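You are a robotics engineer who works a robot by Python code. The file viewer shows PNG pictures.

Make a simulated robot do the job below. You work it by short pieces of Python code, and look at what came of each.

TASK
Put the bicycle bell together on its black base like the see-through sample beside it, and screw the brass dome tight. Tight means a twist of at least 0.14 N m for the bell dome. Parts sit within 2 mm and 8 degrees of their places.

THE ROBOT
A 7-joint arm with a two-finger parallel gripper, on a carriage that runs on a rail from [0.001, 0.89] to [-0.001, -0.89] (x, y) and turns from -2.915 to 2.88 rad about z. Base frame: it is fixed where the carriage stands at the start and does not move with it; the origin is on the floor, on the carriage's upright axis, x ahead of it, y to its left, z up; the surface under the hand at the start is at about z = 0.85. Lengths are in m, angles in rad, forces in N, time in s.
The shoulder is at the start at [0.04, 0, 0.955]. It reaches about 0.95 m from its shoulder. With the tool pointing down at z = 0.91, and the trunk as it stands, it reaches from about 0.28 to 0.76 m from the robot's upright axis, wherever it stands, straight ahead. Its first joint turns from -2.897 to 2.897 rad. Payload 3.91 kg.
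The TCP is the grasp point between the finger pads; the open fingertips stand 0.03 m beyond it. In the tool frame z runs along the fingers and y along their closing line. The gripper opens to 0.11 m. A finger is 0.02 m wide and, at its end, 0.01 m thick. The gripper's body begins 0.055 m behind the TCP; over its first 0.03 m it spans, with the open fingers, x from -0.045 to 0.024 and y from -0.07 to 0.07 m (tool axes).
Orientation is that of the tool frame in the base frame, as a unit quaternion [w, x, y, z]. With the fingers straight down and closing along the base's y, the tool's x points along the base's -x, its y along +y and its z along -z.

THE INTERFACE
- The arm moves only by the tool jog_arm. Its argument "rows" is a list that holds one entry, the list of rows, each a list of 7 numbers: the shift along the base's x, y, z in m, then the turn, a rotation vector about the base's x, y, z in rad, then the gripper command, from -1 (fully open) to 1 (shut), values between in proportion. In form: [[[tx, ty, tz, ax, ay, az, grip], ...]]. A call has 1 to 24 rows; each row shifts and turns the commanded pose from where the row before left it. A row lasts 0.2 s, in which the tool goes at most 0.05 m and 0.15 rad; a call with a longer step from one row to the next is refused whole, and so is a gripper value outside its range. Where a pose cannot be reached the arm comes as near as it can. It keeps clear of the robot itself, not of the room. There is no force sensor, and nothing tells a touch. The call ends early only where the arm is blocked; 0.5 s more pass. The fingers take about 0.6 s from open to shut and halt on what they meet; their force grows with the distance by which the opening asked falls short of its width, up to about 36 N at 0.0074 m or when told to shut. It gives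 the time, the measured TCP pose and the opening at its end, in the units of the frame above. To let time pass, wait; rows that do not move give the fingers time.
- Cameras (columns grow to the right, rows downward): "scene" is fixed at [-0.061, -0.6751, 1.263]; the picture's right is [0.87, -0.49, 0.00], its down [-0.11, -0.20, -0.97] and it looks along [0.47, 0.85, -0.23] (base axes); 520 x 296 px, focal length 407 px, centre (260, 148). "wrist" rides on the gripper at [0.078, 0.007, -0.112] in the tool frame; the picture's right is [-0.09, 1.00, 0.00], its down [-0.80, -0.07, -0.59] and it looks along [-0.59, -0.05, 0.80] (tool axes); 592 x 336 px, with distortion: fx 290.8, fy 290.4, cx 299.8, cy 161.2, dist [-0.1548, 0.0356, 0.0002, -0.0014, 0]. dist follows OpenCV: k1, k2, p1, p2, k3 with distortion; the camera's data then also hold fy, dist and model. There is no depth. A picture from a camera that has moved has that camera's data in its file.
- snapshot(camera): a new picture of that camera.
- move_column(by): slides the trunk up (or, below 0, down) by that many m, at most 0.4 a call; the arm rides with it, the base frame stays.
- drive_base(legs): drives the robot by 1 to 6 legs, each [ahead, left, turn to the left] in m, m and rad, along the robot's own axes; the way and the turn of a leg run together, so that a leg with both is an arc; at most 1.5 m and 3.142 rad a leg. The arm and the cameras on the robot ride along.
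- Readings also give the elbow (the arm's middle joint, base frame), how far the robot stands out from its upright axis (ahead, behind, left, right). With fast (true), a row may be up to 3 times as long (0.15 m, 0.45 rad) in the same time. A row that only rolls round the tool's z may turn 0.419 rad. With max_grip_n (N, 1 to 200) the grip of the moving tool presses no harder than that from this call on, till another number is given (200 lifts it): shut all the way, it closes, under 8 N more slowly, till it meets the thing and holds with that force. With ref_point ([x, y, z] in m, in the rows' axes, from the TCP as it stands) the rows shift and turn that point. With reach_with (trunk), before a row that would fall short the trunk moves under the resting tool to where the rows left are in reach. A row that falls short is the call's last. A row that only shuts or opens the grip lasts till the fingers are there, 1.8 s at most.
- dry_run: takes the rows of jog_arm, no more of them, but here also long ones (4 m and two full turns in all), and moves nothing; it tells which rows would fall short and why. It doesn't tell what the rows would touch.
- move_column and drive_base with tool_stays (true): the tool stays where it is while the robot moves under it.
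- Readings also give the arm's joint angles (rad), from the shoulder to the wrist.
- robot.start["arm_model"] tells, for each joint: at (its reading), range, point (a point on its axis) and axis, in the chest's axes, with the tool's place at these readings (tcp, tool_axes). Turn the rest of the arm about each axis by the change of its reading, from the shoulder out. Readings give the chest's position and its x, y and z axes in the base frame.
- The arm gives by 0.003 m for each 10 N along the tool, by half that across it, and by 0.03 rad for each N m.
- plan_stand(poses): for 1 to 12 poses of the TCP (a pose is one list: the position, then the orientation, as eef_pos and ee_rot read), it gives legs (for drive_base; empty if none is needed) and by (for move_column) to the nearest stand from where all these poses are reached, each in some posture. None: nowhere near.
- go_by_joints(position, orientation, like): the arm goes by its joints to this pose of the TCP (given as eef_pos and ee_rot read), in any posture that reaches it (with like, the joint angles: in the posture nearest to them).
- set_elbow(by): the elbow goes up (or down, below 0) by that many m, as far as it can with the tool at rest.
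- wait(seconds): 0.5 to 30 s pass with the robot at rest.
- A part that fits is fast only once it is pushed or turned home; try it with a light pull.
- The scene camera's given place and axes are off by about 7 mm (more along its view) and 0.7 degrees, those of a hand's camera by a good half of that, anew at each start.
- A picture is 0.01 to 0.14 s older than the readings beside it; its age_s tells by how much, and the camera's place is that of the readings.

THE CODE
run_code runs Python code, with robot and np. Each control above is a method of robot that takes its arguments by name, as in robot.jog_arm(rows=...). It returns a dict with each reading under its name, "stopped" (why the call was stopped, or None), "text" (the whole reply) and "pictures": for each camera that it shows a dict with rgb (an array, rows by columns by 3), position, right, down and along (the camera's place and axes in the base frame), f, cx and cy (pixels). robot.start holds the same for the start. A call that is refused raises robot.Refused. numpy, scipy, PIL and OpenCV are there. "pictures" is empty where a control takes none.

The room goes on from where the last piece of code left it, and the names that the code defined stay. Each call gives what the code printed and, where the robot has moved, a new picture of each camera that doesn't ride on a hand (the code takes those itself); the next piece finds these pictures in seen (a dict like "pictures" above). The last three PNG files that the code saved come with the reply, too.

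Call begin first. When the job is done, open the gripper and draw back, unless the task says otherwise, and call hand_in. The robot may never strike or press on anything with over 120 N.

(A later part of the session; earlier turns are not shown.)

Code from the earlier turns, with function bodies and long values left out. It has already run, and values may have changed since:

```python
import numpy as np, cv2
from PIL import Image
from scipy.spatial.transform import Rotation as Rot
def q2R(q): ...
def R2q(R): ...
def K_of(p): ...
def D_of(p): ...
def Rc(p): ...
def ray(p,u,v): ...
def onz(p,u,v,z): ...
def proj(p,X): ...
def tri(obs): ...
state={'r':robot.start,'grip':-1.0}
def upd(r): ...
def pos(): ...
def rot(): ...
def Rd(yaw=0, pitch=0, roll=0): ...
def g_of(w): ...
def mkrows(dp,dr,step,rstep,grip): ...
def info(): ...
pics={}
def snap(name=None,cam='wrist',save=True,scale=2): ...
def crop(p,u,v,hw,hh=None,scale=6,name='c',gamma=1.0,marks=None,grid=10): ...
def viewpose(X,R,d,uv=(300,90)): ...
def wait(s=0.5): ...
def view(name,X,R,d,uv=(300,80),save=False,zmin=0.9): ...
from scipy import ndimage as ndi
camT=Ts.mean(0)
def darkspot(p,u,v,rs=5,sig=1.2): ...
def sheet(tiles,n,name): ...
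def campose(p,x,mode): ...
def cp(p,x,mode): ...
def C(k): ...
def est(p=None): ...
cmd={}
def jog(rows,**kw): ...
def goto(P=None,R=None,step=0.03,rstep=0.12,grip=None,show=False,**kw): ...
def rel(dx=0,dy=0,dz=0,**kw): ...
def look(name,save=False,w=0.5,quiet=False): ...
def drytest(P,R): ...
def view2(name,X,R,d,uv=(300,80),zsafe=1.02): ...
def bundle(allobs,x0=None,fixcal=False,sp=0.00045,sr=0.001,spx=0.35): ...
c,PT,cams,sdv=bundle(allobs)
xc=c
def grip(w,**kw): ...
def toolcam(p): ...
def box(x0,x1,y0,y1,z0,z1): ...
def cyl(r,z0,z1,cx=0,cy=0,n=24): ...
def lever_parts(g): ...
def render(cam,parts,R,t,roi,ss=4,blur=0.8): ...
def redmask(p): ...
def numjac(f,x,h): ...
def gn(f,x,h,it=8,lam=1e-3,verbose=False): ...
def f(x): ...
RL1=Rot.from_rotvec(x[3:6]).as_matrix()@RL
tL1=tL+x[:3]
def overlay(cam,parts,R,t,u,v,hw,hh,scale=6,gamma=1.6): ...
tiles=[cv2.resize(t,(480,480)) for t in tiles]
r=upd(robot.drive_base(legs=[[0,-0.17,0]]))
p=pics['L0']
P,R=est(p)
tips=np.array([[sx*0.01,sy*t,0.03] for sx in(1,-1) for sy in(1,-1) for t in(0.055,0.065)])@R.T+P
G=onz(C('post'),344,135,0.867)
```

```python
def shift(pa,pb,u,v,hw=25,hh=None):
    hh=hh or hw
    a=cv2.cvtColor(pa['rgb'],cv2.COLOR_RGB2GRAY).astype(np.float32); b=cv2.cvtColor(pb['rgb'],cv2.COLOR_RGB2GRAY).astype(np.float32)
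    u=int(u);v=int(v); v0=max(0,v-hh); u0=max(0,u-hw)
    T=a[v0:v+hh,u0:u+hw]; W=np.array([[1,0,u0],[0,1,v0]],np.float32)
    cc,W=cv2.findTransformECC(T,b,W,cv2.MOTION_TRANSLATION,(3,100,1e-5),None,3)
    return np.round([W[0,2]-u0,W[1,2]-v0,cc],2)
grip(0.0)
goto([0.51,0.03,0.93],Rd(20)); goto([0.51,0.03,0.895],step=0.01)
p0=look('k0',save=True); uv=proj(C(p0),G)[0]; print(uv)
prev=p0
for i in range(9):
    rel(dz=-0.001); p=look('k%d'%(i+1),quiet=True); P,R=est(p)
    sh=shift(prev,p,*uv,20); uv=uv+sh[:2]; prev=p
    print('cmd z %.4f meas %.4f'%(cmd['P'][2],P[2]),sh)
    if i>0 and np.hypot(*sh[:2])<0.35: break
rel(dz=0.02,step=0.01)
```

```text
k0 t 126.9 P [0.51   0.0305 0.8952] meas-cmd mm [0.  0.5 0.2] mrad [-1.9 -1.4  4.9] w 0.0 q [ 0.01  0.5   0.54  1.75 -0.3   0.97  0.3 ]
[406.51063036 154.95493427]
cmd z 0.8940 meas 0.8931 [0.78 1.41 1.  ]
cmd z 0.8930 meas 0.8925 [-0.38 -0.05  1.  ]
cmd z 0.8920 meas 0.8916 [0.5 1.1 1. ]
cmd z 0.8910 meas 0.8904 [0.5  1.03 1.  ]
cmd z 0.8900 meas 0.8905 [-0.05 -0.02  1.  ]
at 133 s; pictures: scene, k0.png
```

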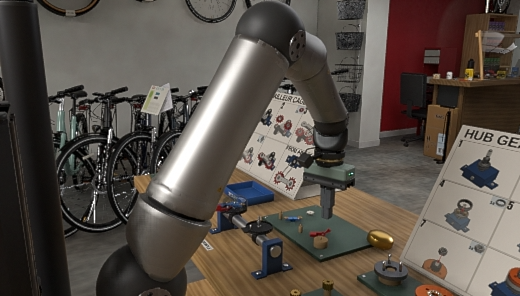

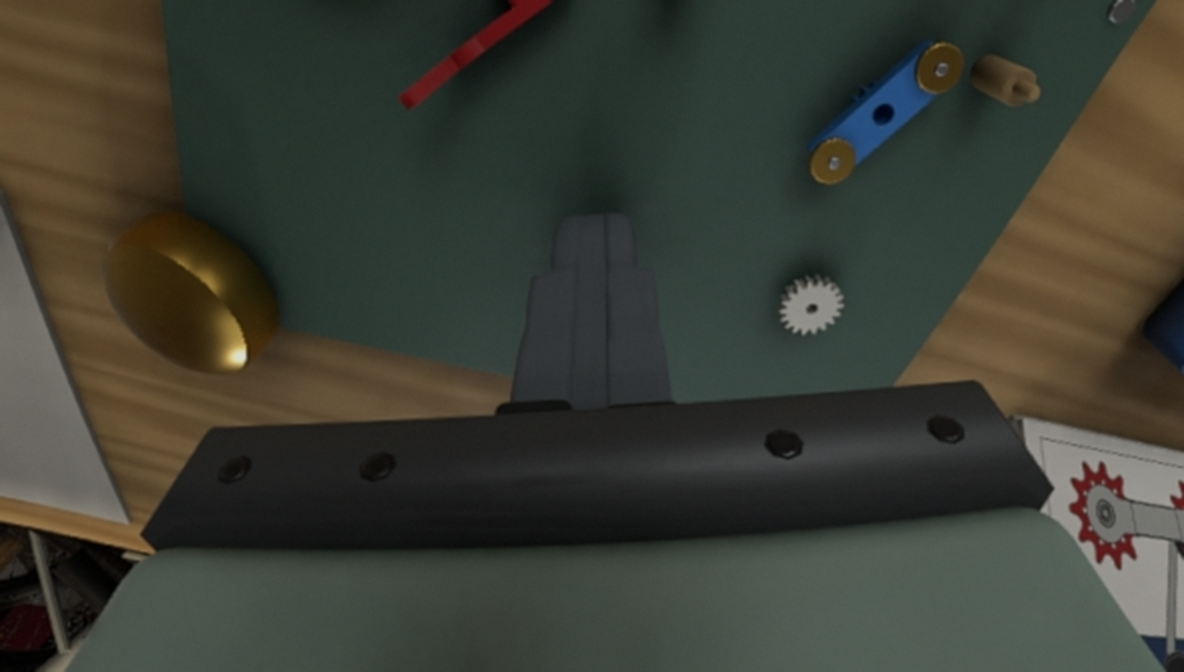

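```python
goto([0.51,0.03,0.892],step=0.005)
p0=look('k0'); uv=proj(C(p0),G)[0]; uv2=proj(C(p0),PT['rotor'])[0]; uv3=np.array([215,42.])
for i in range(5):
    rel(dz=-0.001); p=look('k%d'%(i+1),quiet=True); P,R=est(p)
    print('cmd z %.4f meas'%(cmd['P'][2]),np.round(P,4),shift(p0,p,*uv,20),shift(p0,p,*uv2,20),shift(p0,p,*uv3,20),p['q'],p['chest'])
rel(dz=0.02,step=0.01)
```

```text
k0 t 134.1 P [0.5094 0.0325 0.8921] meas-cmd mm [-0.6  2.5  0.1] mrad [-1.4 -1.9  4.8] w 0.0 q [ 0.    0.5   0.53  1.76 -0.3   0.96  0.3 ]
cmd z 0.8910 meas [0.5094 0.0321 0.8918] [0.61 1.31 1.  ] [0.81 1.39 1.  ] [0.44 1.3  0.99] [ 0.003  0.503  0.532  1.759 -0.304  0.962  0.3  ] [-0.0011 -0.1695  0.9535]
cmd z 0.8900 meas [0.5094 0.0311 0.89  ] [1.1  2.39 1.  ] [1.69 2.06 1.  ] [-0.16  1.92  0.99] [ 0.003  0.503  0.531  1.759 -0.305  0.96   0.3  ] [-0.0011 -0.1695  0.9535]
cmd z 0.8890 meas [0.51   0.0309 0.8897] [3.1  2.32 1.  ] [4.28 1.22 1.  ] [0.77 0.82 0.99] [ 0.003  0.506  0.531  1.759 -0.307  0.958  0.3  ] [-0.0011 -0.1695  0.9535]
cmd z 0.8880 meas [0.5097 0.0305 0.8896] [3.36 2.65 1.  ] [4.61 1.88 1.  ] [1.01 1.8  0.99] [ 0.005  0.504  0.531  1.761 -0.305  0.956  0.298] [-0.0011 -0.1694  0.9535]
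cmd z 0.8870 meas [0.5097 0.0305 0.8896] [3.47 2.88 1.  ] [4.67 2.07 1.  ] [1.25 1.81 0.99] [ 0.005  0.506  0.531  1.759 -0.305  0.958  0.3  ] [-0.0013 -0.1696  0.9535]
at 140 s; pictures: scene
```

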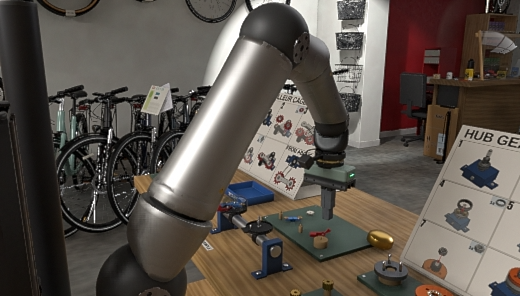

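```python
gL=np.array([28.5,14.4,2.8,13.2,4.0,4.9,26,49,19.3,3.4])
def fitlever(views,R0_,t0,dof='full',show='c',g=None,excl=None,ctr=(-0.008,0.003,0.004)):
    g=gL if g is None else g
    parts=lever_parts(g+np.array([.3,-.3,.15,.4,.4,.2,0,0,0,.25])); rois=[];ms=[];ws=[]
    for cam in views:
        uv=proj(cam,np.vstack(parts)@R0_.T+t0); lo=np.maximum(uv.min(0)-12,0).astype(int); hi=(uv.max(0)+12).astype(int)
        rois.append((lo[0],lo[1],hi[0],hi[1])); ms.append(ndi.gaussian_filter(redmask(cam),0.5)[lo[1]:hi[1],lo[0]:hi[0]])
        ws.append(1 if excl is None else excl(cam)[lo[1]:hi[1],lo[0]:hi[0]])
    def pose(x):
        if dof=='full': return Rot.from_rotvec(x[3:6]).as_matrix()@R0_,t0+x[:3]
        return Rot.from_rotvec([0,0,x[2]]).as_matrix()@R0_,t0+[x[0],x[1],0]
    def f(x,bl):
        R,t=pose(x)
        return np.concatenate([(ndi.gaussian_filter(render(c,parts,R,t,ro)-m,bl)*w).ravel() for c,ro,m,w in zip(views,rois,ms,ws)])
    h=[0.0003]*3+[0.02]*3 if dof=='full' else [0.0003,0.0003,0.02]
    x=np.zeros(len(h))
    for bl in (3,0.01): x,r=gn(lambda x:f(x,bl),x,h,it=8)
    R,t=pose(x)
    print('lever t',np.round(t*1000,1),'d',np.round(R[:,0],3),'yaw %.1f'%np.degrees(np.arctan2(R[1,0],R[0,0])),'u',np.round(R[:,2],3),'cost %.1f'%(r@r))
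    if show: sheet([overlay(c,lever_parts(g),R,t,*proj(c,t+R@np.array(ctr))[0].astype(int),55,50,5) for c in views],min(3,len(views)),show)
    return R,t
grip(0.04)
padc=tL1+RL1@np.array([-0.0215,0,0.0066]); print(padc)
goto(cmd['P']+[0,0,0.02]); goto([padc[0]+0.012,padc[1]-0.012,0.93],Rd(-41.9))
look('L2')
RL2,tL2=fitlever([C('L2')],RL1,tL1,dof='plane')
F=np.array([0.505,0.03,0.865])
for pt in (45,-35):
    R=Rd(22,pt); print(drytest(F-0.03*R[:,2],R))
```

```text
[ 4.48535376e-01 -1.79379511e-04  8.63521393e-01]
L2 t 144.3 P [ 0.4592 -0.0122  0.9313] meas-cmd mm [-1.3  0.   1.3] mrad [ 2.6 -3.1  1.3] w 0.0398 q [-0.04  0.27  0.37  1.93 -0.12  0.95  1.2 ]
lever t [468.8 -11.  864.7] d [ 0.746 -0.664  0.057] yaw -41.7 u [-0.665 -0.747 -0.001] cost 15.5
every row is in reach
every row is in reach
at 144 s; pictures: scene, c.png
```

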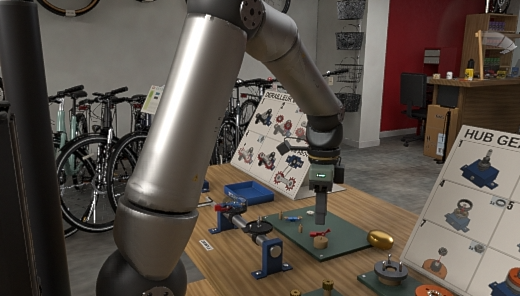

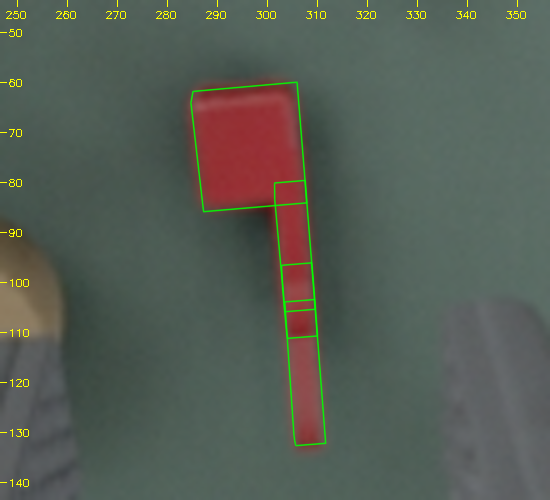

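```python
grip(0.023)
padc=(tL1+tL2)/2+RL2@np.array([-0.0215,0,0.0066])
goto([padc[0],padc[1],0.905],step=0.01)
look('L3'); RL3,tL3=fitlever([C('L3')],RL2,tL2,dof='plane',show='c1')
P,R=est(pics['L3']); print('pad in tool',np.round(R.T@(tL3+RL3@np.array([-0.0215,0,0.0066])-P)*1000,1))
```

```text
L3 t 146.3 P [ 4.464e-01 -4.000e-04  9.056e-01] meas-cmd mm [-2.1  0.5  0.6] mrad [ 2.6 -4.4  1.9] w 0.0231 q [-0.08  0.29  0.37  1.99 -0.13  0.88  1.25]
lever t [467.4 -10.5 864.7] d [ 0.746 -0.664  0.057] yaw -41.7 u [-0.665 -0.747 -0.001] cost 29.6
pad in tool [-0.9 -0.3 42.1]
at 146 s; pictures: scene, c1.png
```

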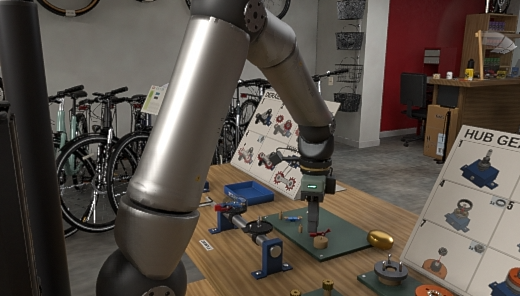

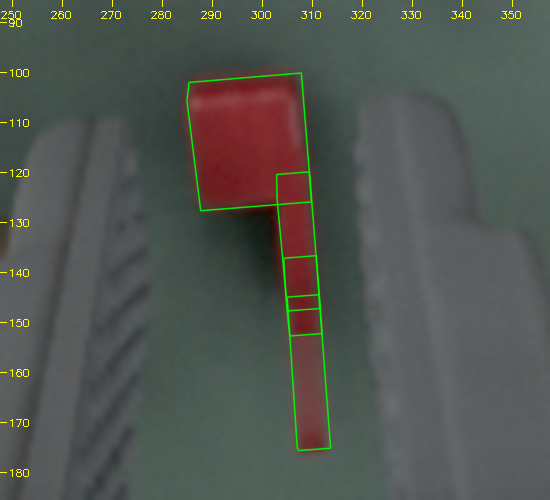

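```python
goto([cmd['P'][0],cmd['P'][1],0.8912],step=0.005)
look('L4')
grip(0.0,max_grip_n=12); look('L5')
rel(dz=0.035,step=0.01); look('L6')
sheet([crop(pics[k],300,135,50,55,name=None,scale=5,gamma=1.6) for k in ['L4','L5','L6']],3,'c')
```

```text
L4 t 147.9 P [ 4.481e-01 -5.000e-04  8.920e-01] meas-cmd mm [-0.4  0.5  0.8] mrad [ 2.8 -3.9  0.9] w 0.0231 q [-0.08  0.31  0.36  2.   -0.14  0.84  1.25]
L5 t 149.5 P [ 4.481e-01 -5.000e-04  8.920e-01] meas-cmd mm [-0.4  0.5  0.8] mrad [ 2.8 -3.9  0.9] w 0.0124 q [-0.08  0.31  0.36  2.   -0.14  0.84  1.25]
L6 t 151.4 P [ 0.449  -0.0012  0.9267] meas-cmd mm [ 0.6 -0.2  0.5] mrad [ 3.  -3.8  1.6] w 0.0124 q [-0.07  0.26  0.37  1.96 -0.12  0.93  1.23]
at 151 s; pictures: scene, c.png
```

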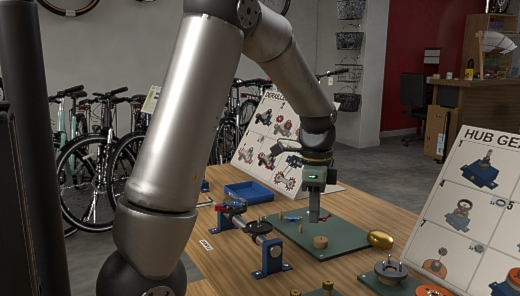

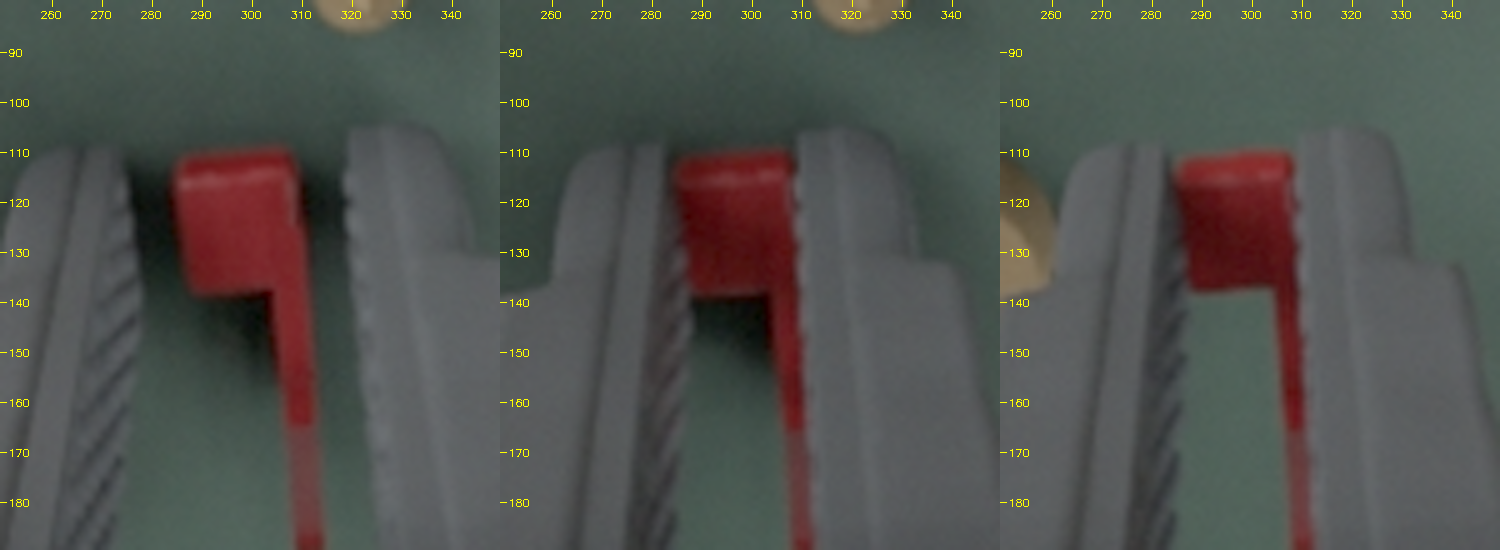

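```python
goto([0.512,0.005,0.935],Rd(35)); goto(None,Rd(112))
goto([0.512,0.005,0.897],step=0.01); look('L7')
P,R=est(pics['L7']); rel(dz=0.892-P[2]+0.0002,step=0.003); look('L8')
grip(0.024); look('L9')
rel(dz=0.03,step=0.01); grip(0.04); look('L10')
sheet([crop(pics[k],300,125,50,60,name=None,scale=4,gamma=1.6) for k in ['L8','L9','L10']],3,'c')
```

```text
L7 t 159.2 P [0.5111 0.0063 0.8979] meas-cmd mm [-0.9  1.3  0.9] mrad [-4.1  4.6 -0.8] w 0.0124 q [ 0.28  0.58  0.86  1.77 -0.5   1.03 -1.18]
L8 t 160.5 P [0.5114 0.0063 0.8912] meas-cmd mm [-0.6  1.3 -0.2] mrad [-4.3  4.  -1.8] w 0.0124 q [ 0.28  0.58  0.85  1.78 -0.51  1.02 -1.18]
L9 t 161.3 P [0.5114 0.0067 0.8912] meas-cmd mm [-0.6  1.7 -0.1] mrad [-5.1  3.8  7.1] w 0.0242 q [ 0.28  0.58  0.86  1.78 -0.51  1.02 -1.19]
L10 t 163.6 P [0.5129 0.0059 0.9227] meas-cmd mm [0.9 0.9 1.4] mrad [-3.8  3.4  6.9] w 0.0405 q [ 0.31  0.56  0.9   1.74 -0.49  1.09 -1.21]
at 164 s; pictures: scene, c.png
```

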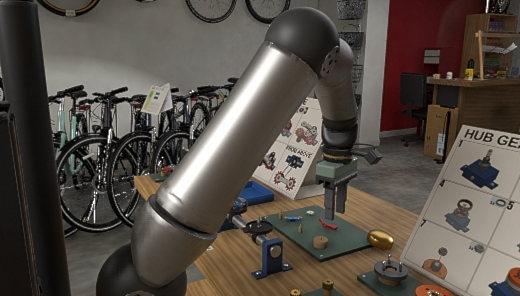

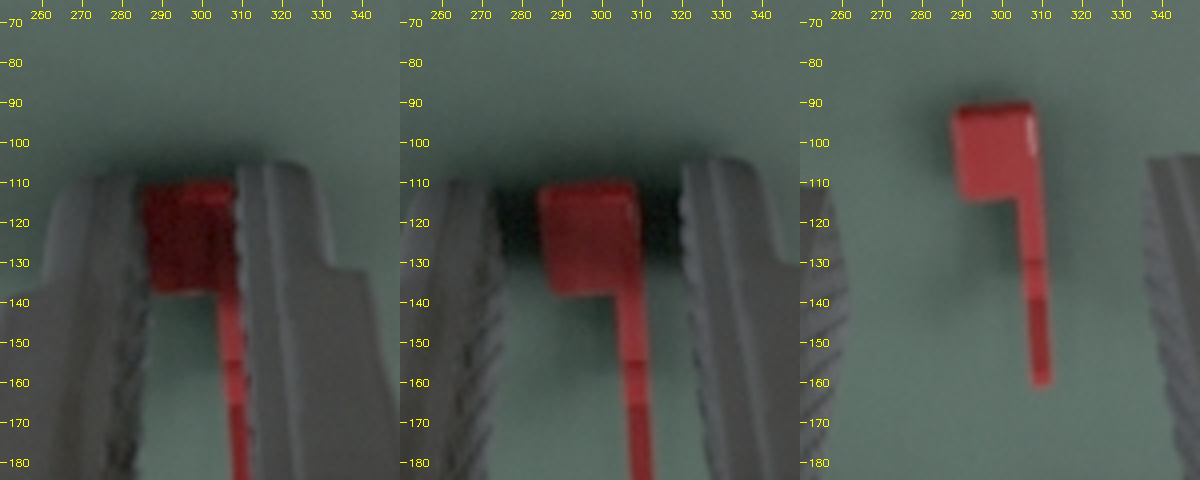

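```python
Rz=Rot.from_euler('z',112+41.7,degrees=True).as_matrix()
Rg=Rz@RL3; tg=np.array([0.5114,0.0063,0.8635])-Rg@np.array([-0.0215,0,0.0066]); tg[2]=0.8647
RL4,tL4=fitlever([C('L10')],Rg,tg,dof='plane',show=None)
rel(dz=0.03)
print(upd(robot.set_elbow(by=0.05))['text'])
goto(None,Rd(22))
d_,s_,u_=RL4.T
zt=-(u_+s_)/np.sqrt(2); yt=d_; Rt=np.array([np.cross(yt,zt),yt,zt]).T
edge=np.array([-21.45,-1.8+7.07,11.3-7.07])/1000
tip=tL4+RL4@edge; Pg=tip-0.03*zt; print(Pg,Rt,Rd(22,45))
grip(0.020)
goto(Pg-0.03*zt+[0,0,0.02],Rt); goto(Pg-0.025*zt,step=0.01); look('L11')
goto(Pg-0.012*zt,step=0.01); look('L12')
RL5,tL5=fitlever([C('L10'),C('L11'),C('L12')],RL4,tL4,dof='plane')
```

```text
lever t [497.4  24.5 864.7] d [-0.371  0.927  0.057] yaw 111.8 u [ 0.928  0.372 -0.001] cost 12.6
time: 165.4
eef_pos: [0.5118, 0.006, 0.9522]
ee_rot: [0.003, 0.831, -0.557, 0.0]
width: 0.0405
joint angles: [0.091, 0.417, 0.576, 1.705, -0.251, 1.098, -1.396]
elbow: [0.2235, -0.1642, 1.2892]
out of reach, approached as far as the arm can: row 1
trunk travel left (down, up): [-0.4, 0.19]
robot x, y, heading: [0.0004, -0.1712, 0.007]
stands out: [0.574, 0.209, 1.271, 0.93]
chest position: [-0.0004, -0.1706, 0.9546]
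chest axes: [[1.0, 0.004, 0.0001], [-0.004, 1.0, -0.0002], [-0.0001, 0.0002, 1.0]]
[0.52953432 0.01272743 0.88989653] [[-0.64078114 -0.37102668 -0.67211512]
 [-0.2996245   0.92689852 -0.22601835]
 [ 0.70684134  0.05655386 -0.70510778]] [[-0.65561799 -0.37460659 -0.65561799]
 [-0.26488686  0.92718385 -0.26488686]
 [ 0.70710678  0.         -0.70710678]]
L11 t 174.5 P [0.5418 0.018  0.9084] meas-cmd mm [-4.5 -0.4  0.9] mrad [ 15.8 -45.8  -4.1] w 0.0213 q [-0.25  0.93  0.2   1.01 -0.08  1.95  0.04]
L12 t 176.4 P [0.5335 0.0151 0.8992] meas-cmd mm [-4.1 -0.3  0.8] mrad [ 15.9 -43.7  -3.9] w 0.0198 q [-0.25  0.91  0.2   1.08 -0.08  1.9   0.04]
lever t [497.1  23.7 864.7] d [-0.374  0.926  0.057] yaw 112.0 u [ 0.927  0.375 -0.001] cost 327.3
at 176 s; pictures: scene, c.png
```

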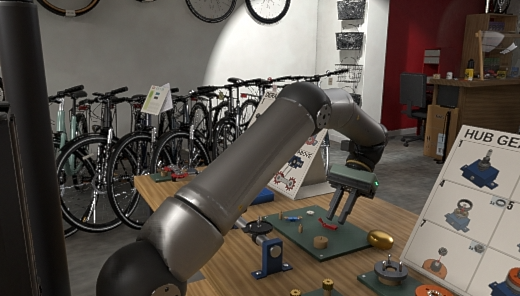

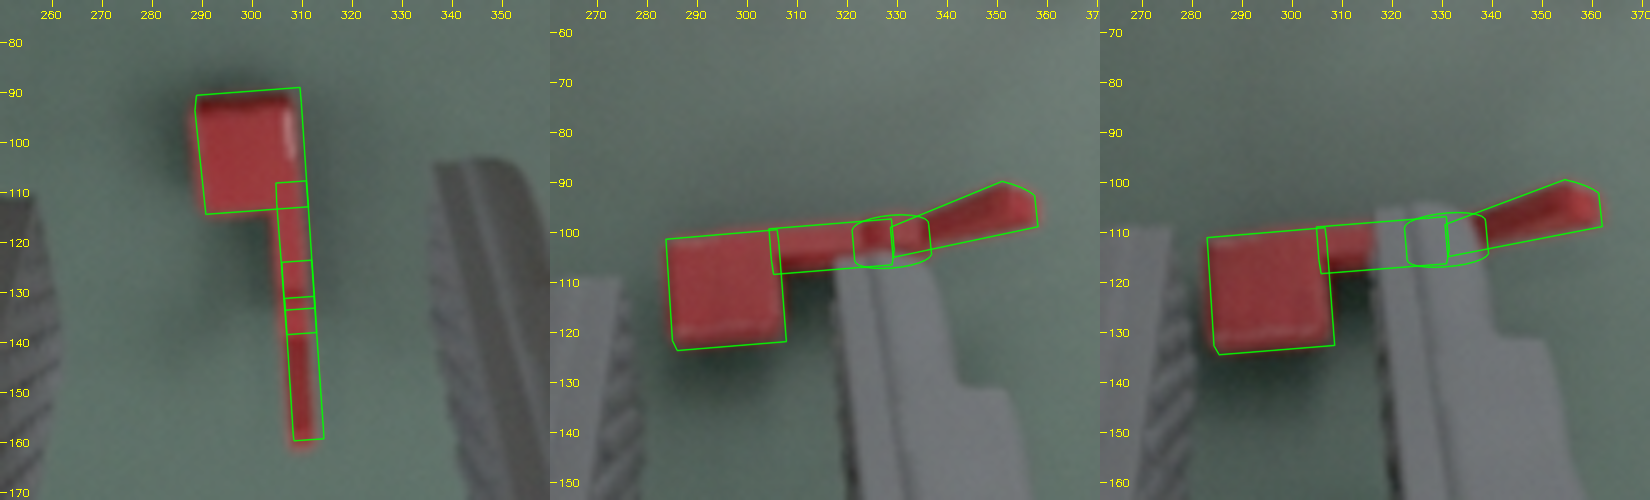

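```python
def jog(rows,**kw):
    r=None
    for i in range(0,len(rows),24):
        part=rows[i:i+24]
        r=upd(robot.jog_arm(rows=[part],**kw))
        for w in part:
            cmd['P']=cmd['P']+np.array(w[:3]); cmd['R']=Rot.from_rotvec(w[3:6]).as_matrix()@cmd['R']
        state['grip']=part[-1][6]
        if r['stopped'] or 'reach' in r['text'] or 'short' in r['text'] or 'blocked' in r['text']:
            print('STOPPED',r['stopped'],r['text']); wait(0.5); cmd['P'],cmd['R']=est(); raise RuntimeError('stopped')
    return r
cmd['P'],cmd['R']=est(pics['L12'])
Rn=cmd['R']; d_,s_,u_=RL5.T
Bpt=tL5+RL5@np.array([-21.45,-1.8,11.8])/1000
Pg=Bpt-Rn@np.array([-0.01,0,0.03]); print(Pg-cmd['P'],Rn.T@(Pg-cmd['P']))
goto(Pg-0.004*Rn[:,2],step=0.004); look('L13')
def fingers_in(p,R,t,w=None):
    P,Rt=est(p); w=p['w'] if w is None else w
    pts=np.array([[sx*0.01,sy*w/2,0.03] for sy in(1,-1) for sx in(1,-1)])@Rt.T+P
    print('corners in part frame mm\n',np.round((pts-t)@R*1000,1),'z',np.round(pts[:,2],4))
fingers_in(pics['L13'],RL5,tL5)
Image.fromarray(overlay(C('L13'),lever_parts(gL),RL5,tL5,310,120,60,45,7)).save('c.png')
```

```text
[-0.00496762 -0.00351873 -0.0086793 ] [-0.00142053 -0.00190445  0.01033171]
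L13 t 177.6 P [0.5315 0.0138 0.8946] meas-cmd mm [0.4 1.4 1.1] mrad [ 0.3 -0.1  0.4] w 0.0198 q [-0.25  0.91  0.2   1.1  -0.08  1.88  0.04]
corners in part frame mm
 [[-10.3  15.7   0.6]
 [-10.4   2.2  15.4]
 [-30.1  15.7   0.6]
 [-30.2   2.2  15.4]] z [0.8798 0.8663 0.8787 0.8652]
at 178 s; pictures: scene, c.png
```

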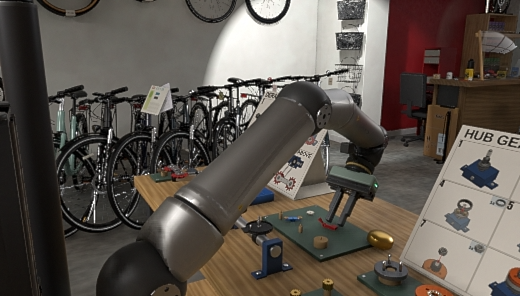

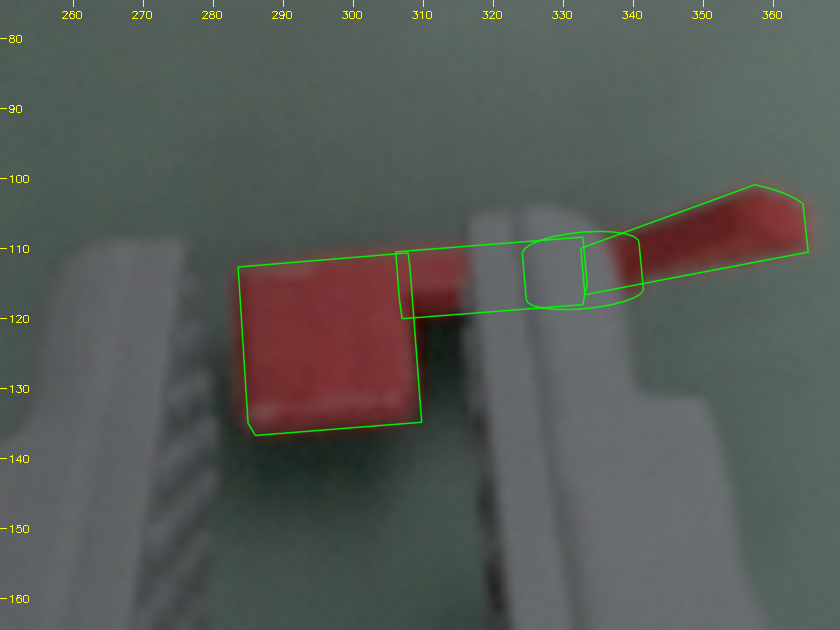

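```python
goto(cmd['P']+RL5@np.array([-0.0008,-0.0038,-0.0034]),step=0.003); look('L14'); fingers_in(pics['L14'],RL5,tL5)
grip(0.0,max_grip_n=20); look('L15'); fingers_in(pics['L15'],RL5,tL5)
rel(dz=0.015,step=0.005); look('L16')
sheet([overlay(C(k),lever_parts(gL),RL5,tL5,310,120,55,45,5) for k in ['L14','L15','L16']],3,'c')
```

```text
L14 t 178.8 P [0.5285 0.0116 0.8912] meas-cmd mm [0.4 1.  1.6] mrad [-0.2 -0.4  0.3] w 0.0198 q [-0.24  0.9   0.2   1.13 -0.08  1.87  0.03]
corners in part frame mm
 [[-11.4  12.3  -3. ]
 [-11.5  -1.2  11.8]
 [-31.2  12.3  -3.1]
 [-31.3  -1.1  11.7]] z [0.8763 0.8629 0.8753 0.8618]
L15 t 180.4 P [0.5285 0.0116 0.8911] meas-cmd mm [0.3 0.9 1.4] mrad [-0.3 -0.3  0.2] w 0.0135 q [-0.24  0.9   0.2   1.13 -0.08  1.87  0.03]
corners in part frame mm
 [[-14.6  12.2  -3. ]
 [-14.7  -1.3  11.8]
 [-28.1  12.2  -3.1]
 [-28.2  -1.3  11.7]] z [0.876  0.8626 0.8753 0.8618]
L16 t 182.0 P [0.5298 0.0115 0.9047] meas-cmd mm [1.7 0.8 0. ] mrad [ 0.7 -0.4  0.4] w 0.0135 q [-0.24  0.89  0.2   1.11 -0.08  1.9   0.03]
at 182 s; pictures: scene, c.png
```

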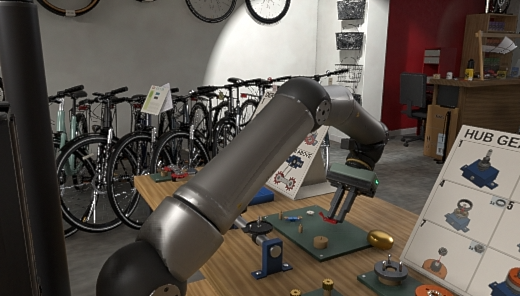

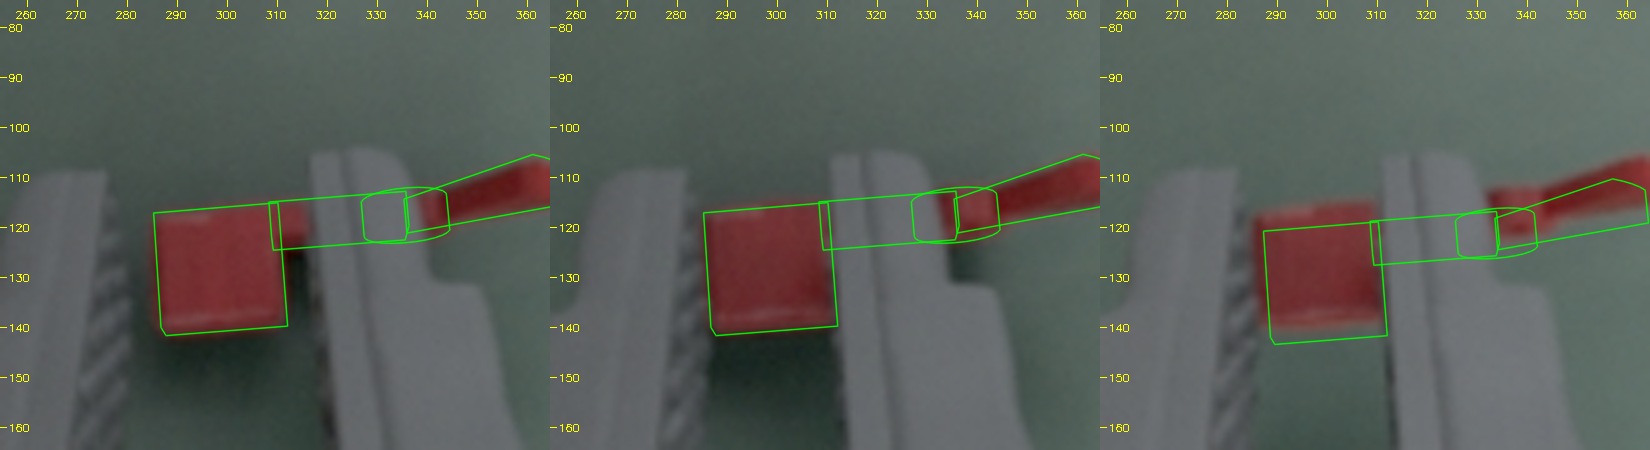

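```python
P,R=est(pics['L15']); RLt=R.T@RL5; tLt=R.T@(tL5-P)
beta=np.radians(15)
dd=np.array([np.cos(np.radians(112)),np.sin(np.radians(112)),0]); out=np.array([np.cos(np.radians(22)),np.sin(np.radians(22)),0]); zz=np.array([0,0,1.])
uu=np.cos(beta)*zz+np.sin(beta)*out; ss=np.cross(uu,dd); Rl=np.array([dd,ss,uu]).T
Rt=Rl@RLt.T
allv=np.vstack(lever_parts(gL))
low=(allv@Rl.T)[:,2].min(); tl=np.array([0.503,0.025,0.86-low]); Pt=tl-Rt@tLt
fing=np.array([[sx*0.01,sy*t,0.03] for sy in(1,-1) for sx in(1,-1) for t in (0.007,0.017)])
print(low,Pt,Rt[:,2],'finger low',(fing@Rt.T+Pt)[:,2].min(),'cam',Pt+Rt@camT)
print(drytest(Pt+[0,0,0.02],Rt))
rel(dz=0.01)
goto(Pt+[0,0,0.025],Rt,rstep=0.1)
goto(Pt+[0,0,0.004],step=0.006); p=look('L17')
P,R=est(p); print('lever low',((allv@RLt.T+tLt)@R.T+P)[:,2].min(),'finger low',(fing@R.T+P)[:,2].min())
Image.fromarray(overlay(toolcam(p),lever_parts(gL),RLt,tLt,320,120,60,45,7)).save('c.png')
```

```text
-0.001268213321002352 [ 0.49217468 -0.00250483  0.89213854] [ 0.50015952  0.20396419 -0.8415694 ] finger low 0.8614231663057905 cam [ 0.37217523 -0.0431223   0.94444298]
every row is in reach
L17 t 187.5 P [ 0.4932 -0.0011  0.8983] meas-cmd mm [1.  1.4 2.2] mrad [-1.  -0.8  3.1] w 0.0135 q [-0.18  0.2   0.18  2.24 -0.1   0.14  0.06]
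lever low 0.8661499270594444 finger low 0.8676138835214772
at 187 s; pictures: scene, c.png
```

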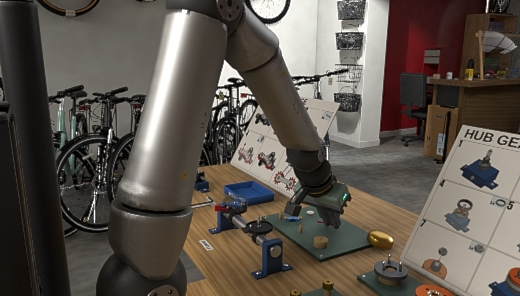

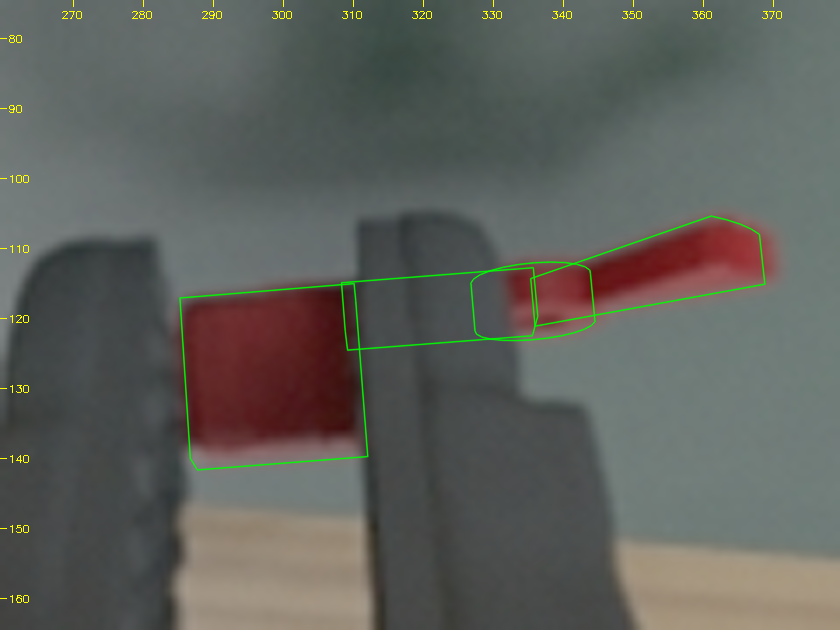

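```python
rel(dz=-0.0055,step=0.003); p=look('L18')
P,R=est(p); print('lever low',((allv@RLt.T+tLt)@R.T+P)[:,2].min(),'finger low',(fing@R.T+P)[:,2].min())
grip(0.019); look('L19')
goto(cmd['P']-0.008*Rt[:,2]+[0,0,0.012],step=0.005); rel(dz=0.02,step=0.01); grip(0.04); look('L20')
sheet([crop(pics[k],320,110,55,55,name=None,scale=5,gamma=1.6) for k in ['L18','L19','L20']],3,'c')
```

```text
L18 t 188.6 P [ 0.4934 -0.0013  0.8925] meas-cmd mm [1.2 1.2 1.9] mrad [-1.2 -0.2  3.5] w 0.0135 q [-0.19  0.21  0.17  2.24 -0.11  0.12  0.07]
lever low 0.860354220898886 finger low 0.8618258771136549
L19 t 189.7 P [ 0.4931 -0.0019  0.8925] meas-cmd mm [1.  0.6 1.9] mrad [-1.1 -0.2  3.4] w 0.0196 q [-0.18  0.21  0.17  2.24 -0.11  0.12  0.07]
L20 t 193.0 P [ 0.4891 -0.0013  0.9303] meas-cmd mm [0.9 2.8 0.9] mrad [-1.1 -0.7  3.1] w 0.0404 q [-0.12  0.13  0.24  2.22 -0.05  0.23  0.01]
at 193 s; pictures: scene, c.png
```

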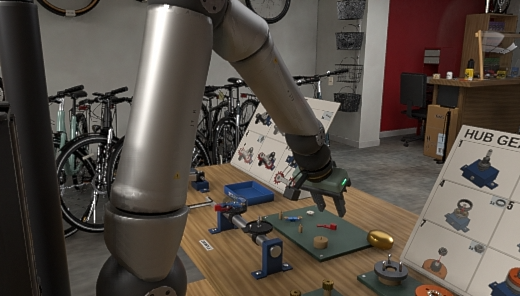

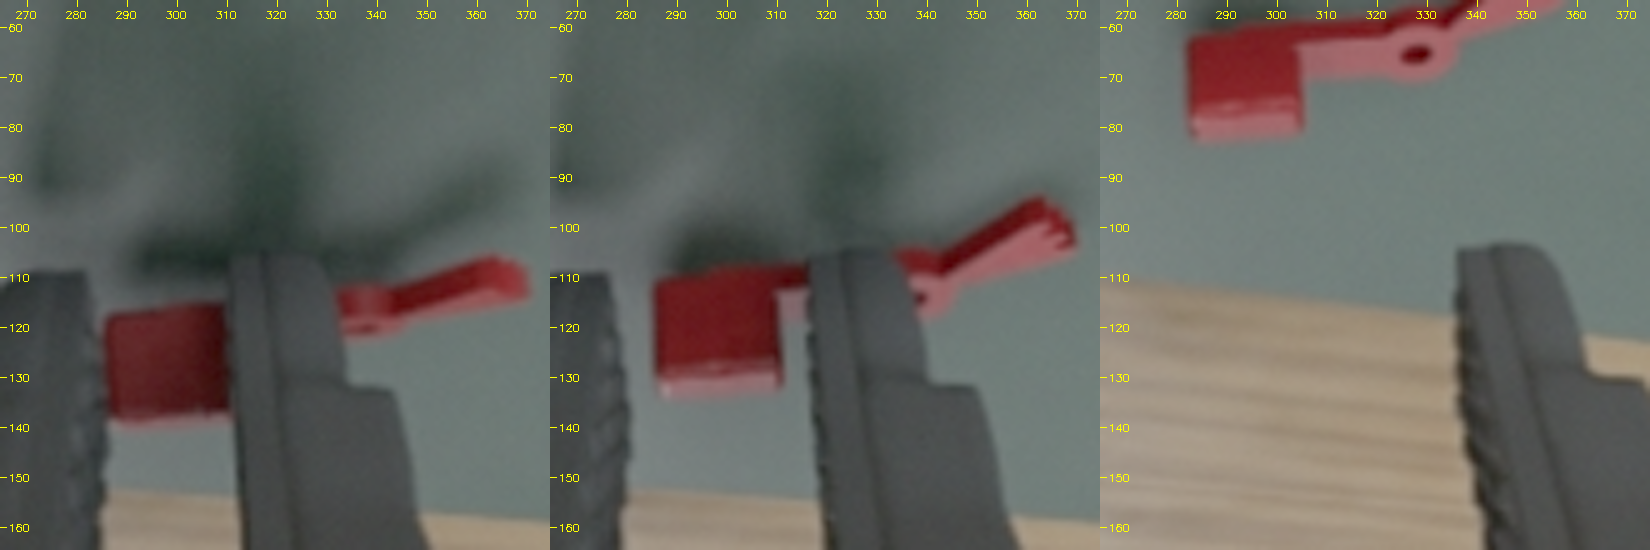

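```python
RU=np.array([dd,np.cross(zz,dd),zz]).T; tU=np.array([0.502,0.025,0.86])
rel(dz=0.02); goto([0.505,0.02,0.95],Rd(22)); goto([0.515,-0.005,0.93],Rd(-68)); look('U1')
goto([0.512,0.003,0.915],step=0.01); look('U2')
RU,tU=fitlever([C('L20'),C('U1'),C('U2')],RU,tU,dof='full')
crop(pics['U2'],290,85,45,45,name='c1',scale=10,gamma=1.6)
```

```text
U1 t 198.8 P [ 0.5155 -0.0049  0.9324] meas-cmd mm [0.5 0.1 2.4] mrad [-4.9  0.5  7.2] w 0.0404 q [-0.38  0.39 -0.06  1.74  0.02  1.02  1.49]
U2 t 200.1 P [0.5121 0.0036 0.916 ] meas-cmd mm [0.1 0.6 1. ] mrad [-4.5  0.9  8.1] w 0.0404 q [-0.4   0.4  -0.06  1.75  0.02  0.99  1.51]
lever t [501.3  25.5 859.9] d [-0.372  0.927  0.05 ] yaw 111.9 u [-0.088 -0.089  0.992] cost 114.5
at 200 s; pictures: scene, c.png, c1.png
```

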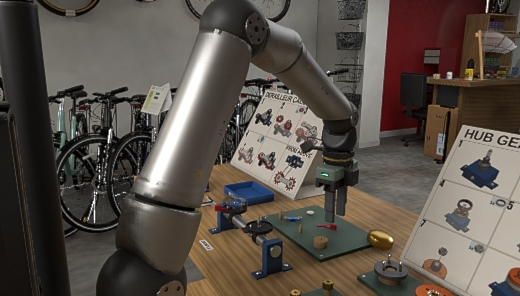

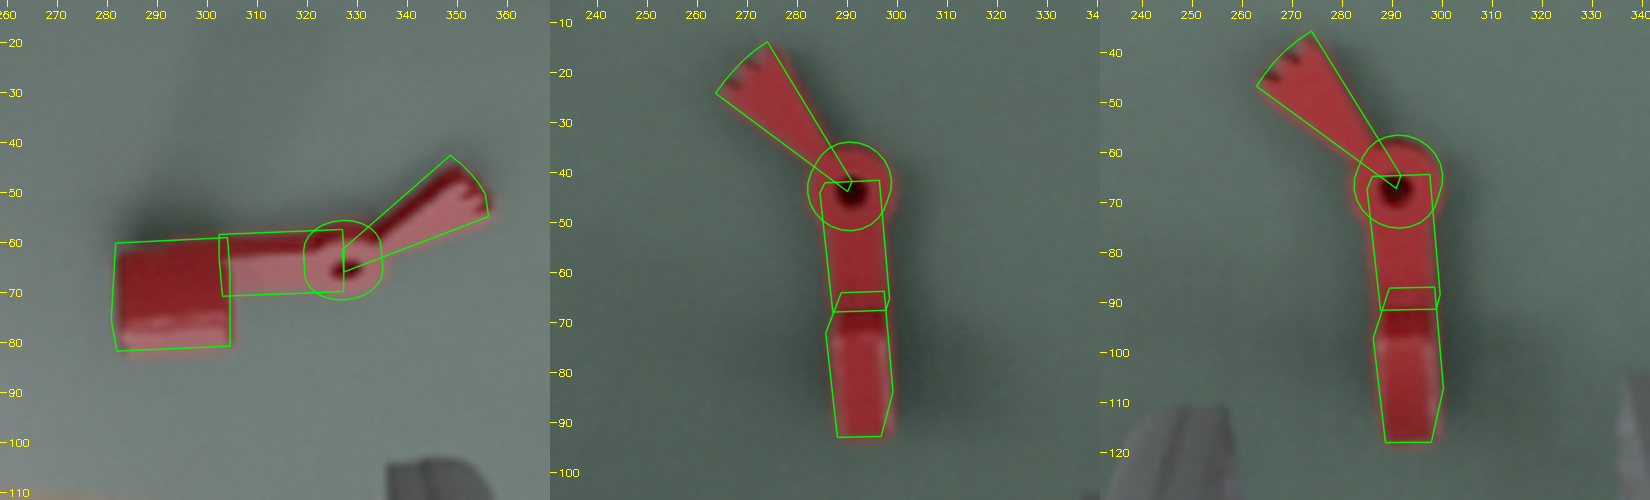

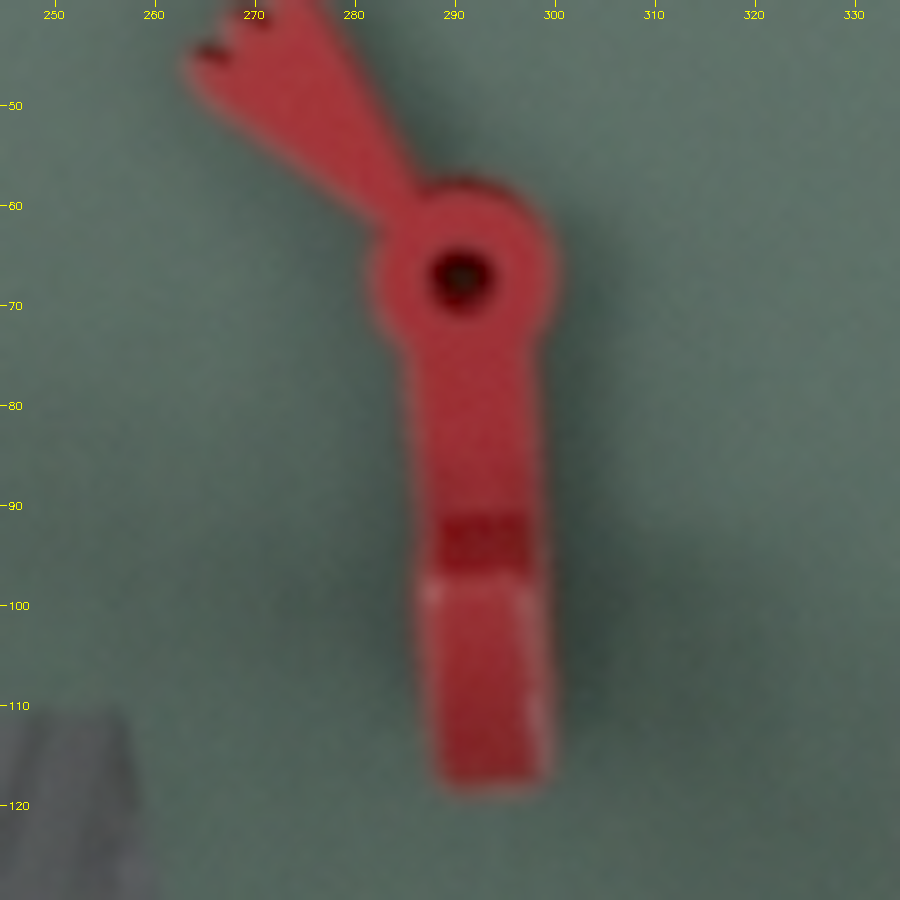

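```python
hs=[]
for k,uv in [('L20',(327.5,65.5)),('U1',(291,44)),('U2',(290.8,67.2))]:
    d=darkspot(pics[k],*uv,rs=3,sig=1.8); hs.append((C(k),d[0],d[1])); print(d,onz(C(k),d[0],d[1],0.864))
print(tri(hs))
camTt=camT+xc[:3]
def lever_tool(pitch):
    # tool pose in lever frame: tip-edge centre at (-21,0,5.5) mm
    R=Rd(180,pitch); P=np.array([-0.021,0,0.0055])-0.03*R[:,2]; return P,R
for pt in (15,20,22,24):
    P,R=lever_tool(pt); print(pt,np.round(P+R@camTt,4))
RLB=Rot.from_euler('z',-11.2,degrees=True).as_matrix(); tLB=np.array([PT['lp'][0],PT['lp'][1],0.9197])
P,R=lever_tool(22); PB=tLB+RLB@P; RB=RLB@R
rows=[[0,0,0.08,0,0,0,-1],[*(PB+[0,0,0.06]-cmd['P']-[0,0,0.08]),0,0,np.radians(120),-1]]
Rmid=Rot.from_euler('z',120,degrees=True).as_matrix()@cmd['R']
rows+=[[0,0,0,*Rot.from_matrix(RB@Rmid.T).as_rotvec(),-1],[0,0,-0.06,0,0,0,-1]]
print(robot.dry_run(rows=[[list(map(float,r)) for r in rows]])['text'])
print(robot.plan_stand(poses=[[*PB,*R2q(RB)]])['text'],PB)
```

```text
(np.float64(327.8914348884537), np.float64(65.66322776734015), np.float64(-53.68058656040375)) [0.50050536 0.02536025 0.864     ]
(np.float64(290.8302977684714), np.float64(44.00450892009997), np.float64(-57.726077022834424)) [0.50143478 0.02517349 0.864     ]
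(np.float64(290.6413944920884), np.float64(67.42623787056407), np.float64(-61.25528141113372)) [0.50090261 0.02498184 0.864     ]
(array([0.50104832, 0.02520175, 0.8638436 ]), [array([-0.6,  0.3]), array([-0.6, -0.3]), array([ 0.4, -0.4])])
15 [ 0.0176 -0.0076  0.1624]
20 [ 0.0038 -0.0076  0.1651]
22 [-0.0018 -0.0076  0.1659]
24 [-0.0074 -0.0076  0.1665]
every row is in reach
legs: []
by: 0.0 [ 0.25126506 -0.01070456  0.95301552]
at 200 s; pictures: scene
```

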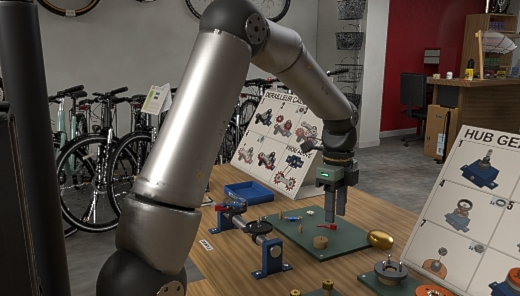

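```python
rel(dz=0.09)
r=upd(robot.move_column(by=-0.08,tool_stays=True)); print(r['text'])
wait(0.5); cmd['P'],cmd['R']=est()
RU=Rot.from_euler('z',111.9,degrees=True).as_matrix(); tU=np.array([0.5011,0.0251,0.86])
P,R=lever_tool(21.5); PU=tU+RU@P; RUt=RU@R
grip(0.02)
goto(PU+[0,0,0.05],RUt); goto(PU+[0,0,0.016],step=0.01); p=look('U3')
d=darkspot(p,*proj(C(p),tU+[0,0,0.004])[0],rs=5,sig=1.8); print(d,onz(C(p),d[0],d[1],0.864))
RU3,tU3=fitlever([C('U3')],RU,tU,dof='plane')
```

```text
time: 203.2
eef_pos: [0.5127, 0.0039, 1.0041]
ee_rot: [0.002, 0.556, 0.831, -0.002]
width: 0.0404
joint angles: [-0.393, 0.284, -0.054, 1.447, 0.012, 1.412, 1.522]
elbow: [0.1705, -0.1147, 1.2283]
trunk travel left (down, up): [-0.32, 0.27]
robot x, y, heading: [0.0004, -0.1712, 0.007]
stands out: [0.575, 0.209, 1.271, 0.93]
chest position: [-0.0015, -0.1709, 0.875]
chest axes: [[1.0, 0.004, 0.0001], [-0.004, 1.0, 0.0], [-0.0001, 0.0, 1.0]]
U3 t 207.7 P [ 0.5139 -0.0034  0.9105] meas-cmd mm [0.9 1.2 1.1] mrad [-0.9  6.1 -3.9] w 0.0203 q [-0.2   0.36 -0.02  1.64  0.4   1.25  1.23]
(np.float64(296.4405944870316), np.float64(85.24160511382344), np.float64(-62.469649863871425)) [0.5022086  0.02556806 0.864     ]
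lever t [502.2  25.7 860. ] d [-0.348  0.937  0.   ] yaw 110.4 u [0. 0. 1.] cost 51.1
at 208 s; pictures: scene, c.png
```

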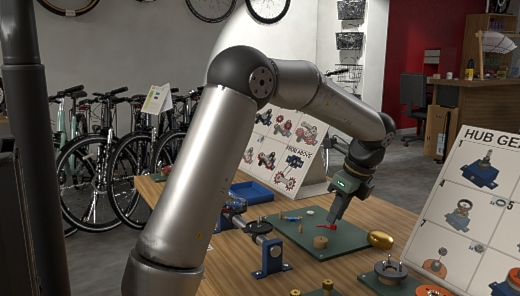

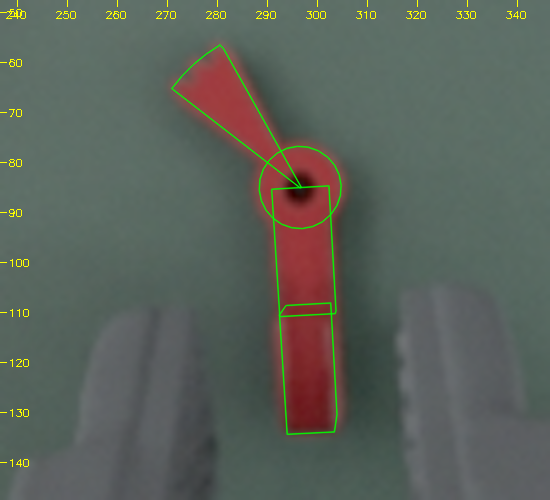

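```python
goto(PU+[0,0,-0.0006],step=0.004); p=look('U4'); fingers_in(p,RU3,tU3)
grip(0.0,max_grip_n=30); p=look('U5'); fingers_in(p,RU3,tU3)
rel(dz=0.012,step=0.004); look('U6')
for k in ['U4','U5','U6']: print(darkspot(pics[k],297,86,rs=5,sig=1.8))
sheet([crop(pics[k],295,100,45,50,name=None,scale=6,gamma=1.6) for k in ['U4','U5','U6']],3,'c')
```

```text
U4 t 209.5 P [ 0.5137 -0.0039  0.8945] meas-cmd mm [0.6 0.6 1.7] mrad [-0.1  4.8 -4.9] w 0.0203 q [-0.2   0.38 -0.02  1.67  0.4   1.21  1.21]
corners in part frame mm
 [[-11.2 -10.1  10.2]
 [-29.8 -10.4   2.9]
 [-11.7  10.2  10.3]
 [-30.3   9.9   3. ]] z [0.8702 0.8629 0.8703 0.863 ]
U5 t 210.8 P [ 0.5137 -0.004   0.8947] meas-cmd mm [0.7 0.6 1.9] mrad [ 0.6  5.2 -3.4] w 0.006 q [-0.2   0.38 -0.02  1.67  0.4   1.21  1.21]
corners in part frame mm
 [[-11.4  -2.9  10.5]
 [-30.   -3.3   3.1]
 [-11.6   3.1  10.5]
 [-30.1   2.7   3.1]] z [0.8705 0.8631 0.8705 0.8631]
U6 t 212.4 P [ 0.5139 -0.003   0.9038] meas-cmd mm [ 0.8  1.6 -1. ] mrad [ 1.2  4.9 -4.1] w 0.006 q [-0.2   0.37 -0.02  1.65  0.4   1.23  1.22]
(np.float64(294.5268947030597), np.float64(85.76994565237413), np.float64(-64.80210611828151))
(np.float64(294.8924986339942), np.float64(85.44242664821192), np.float64(-70.95941273456782))
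(np.float64(294.50568652567364), np.float64(85.28782988786845), np.float64(-9.373188647844671))
at 212 s; pictures: scene, c.png
```

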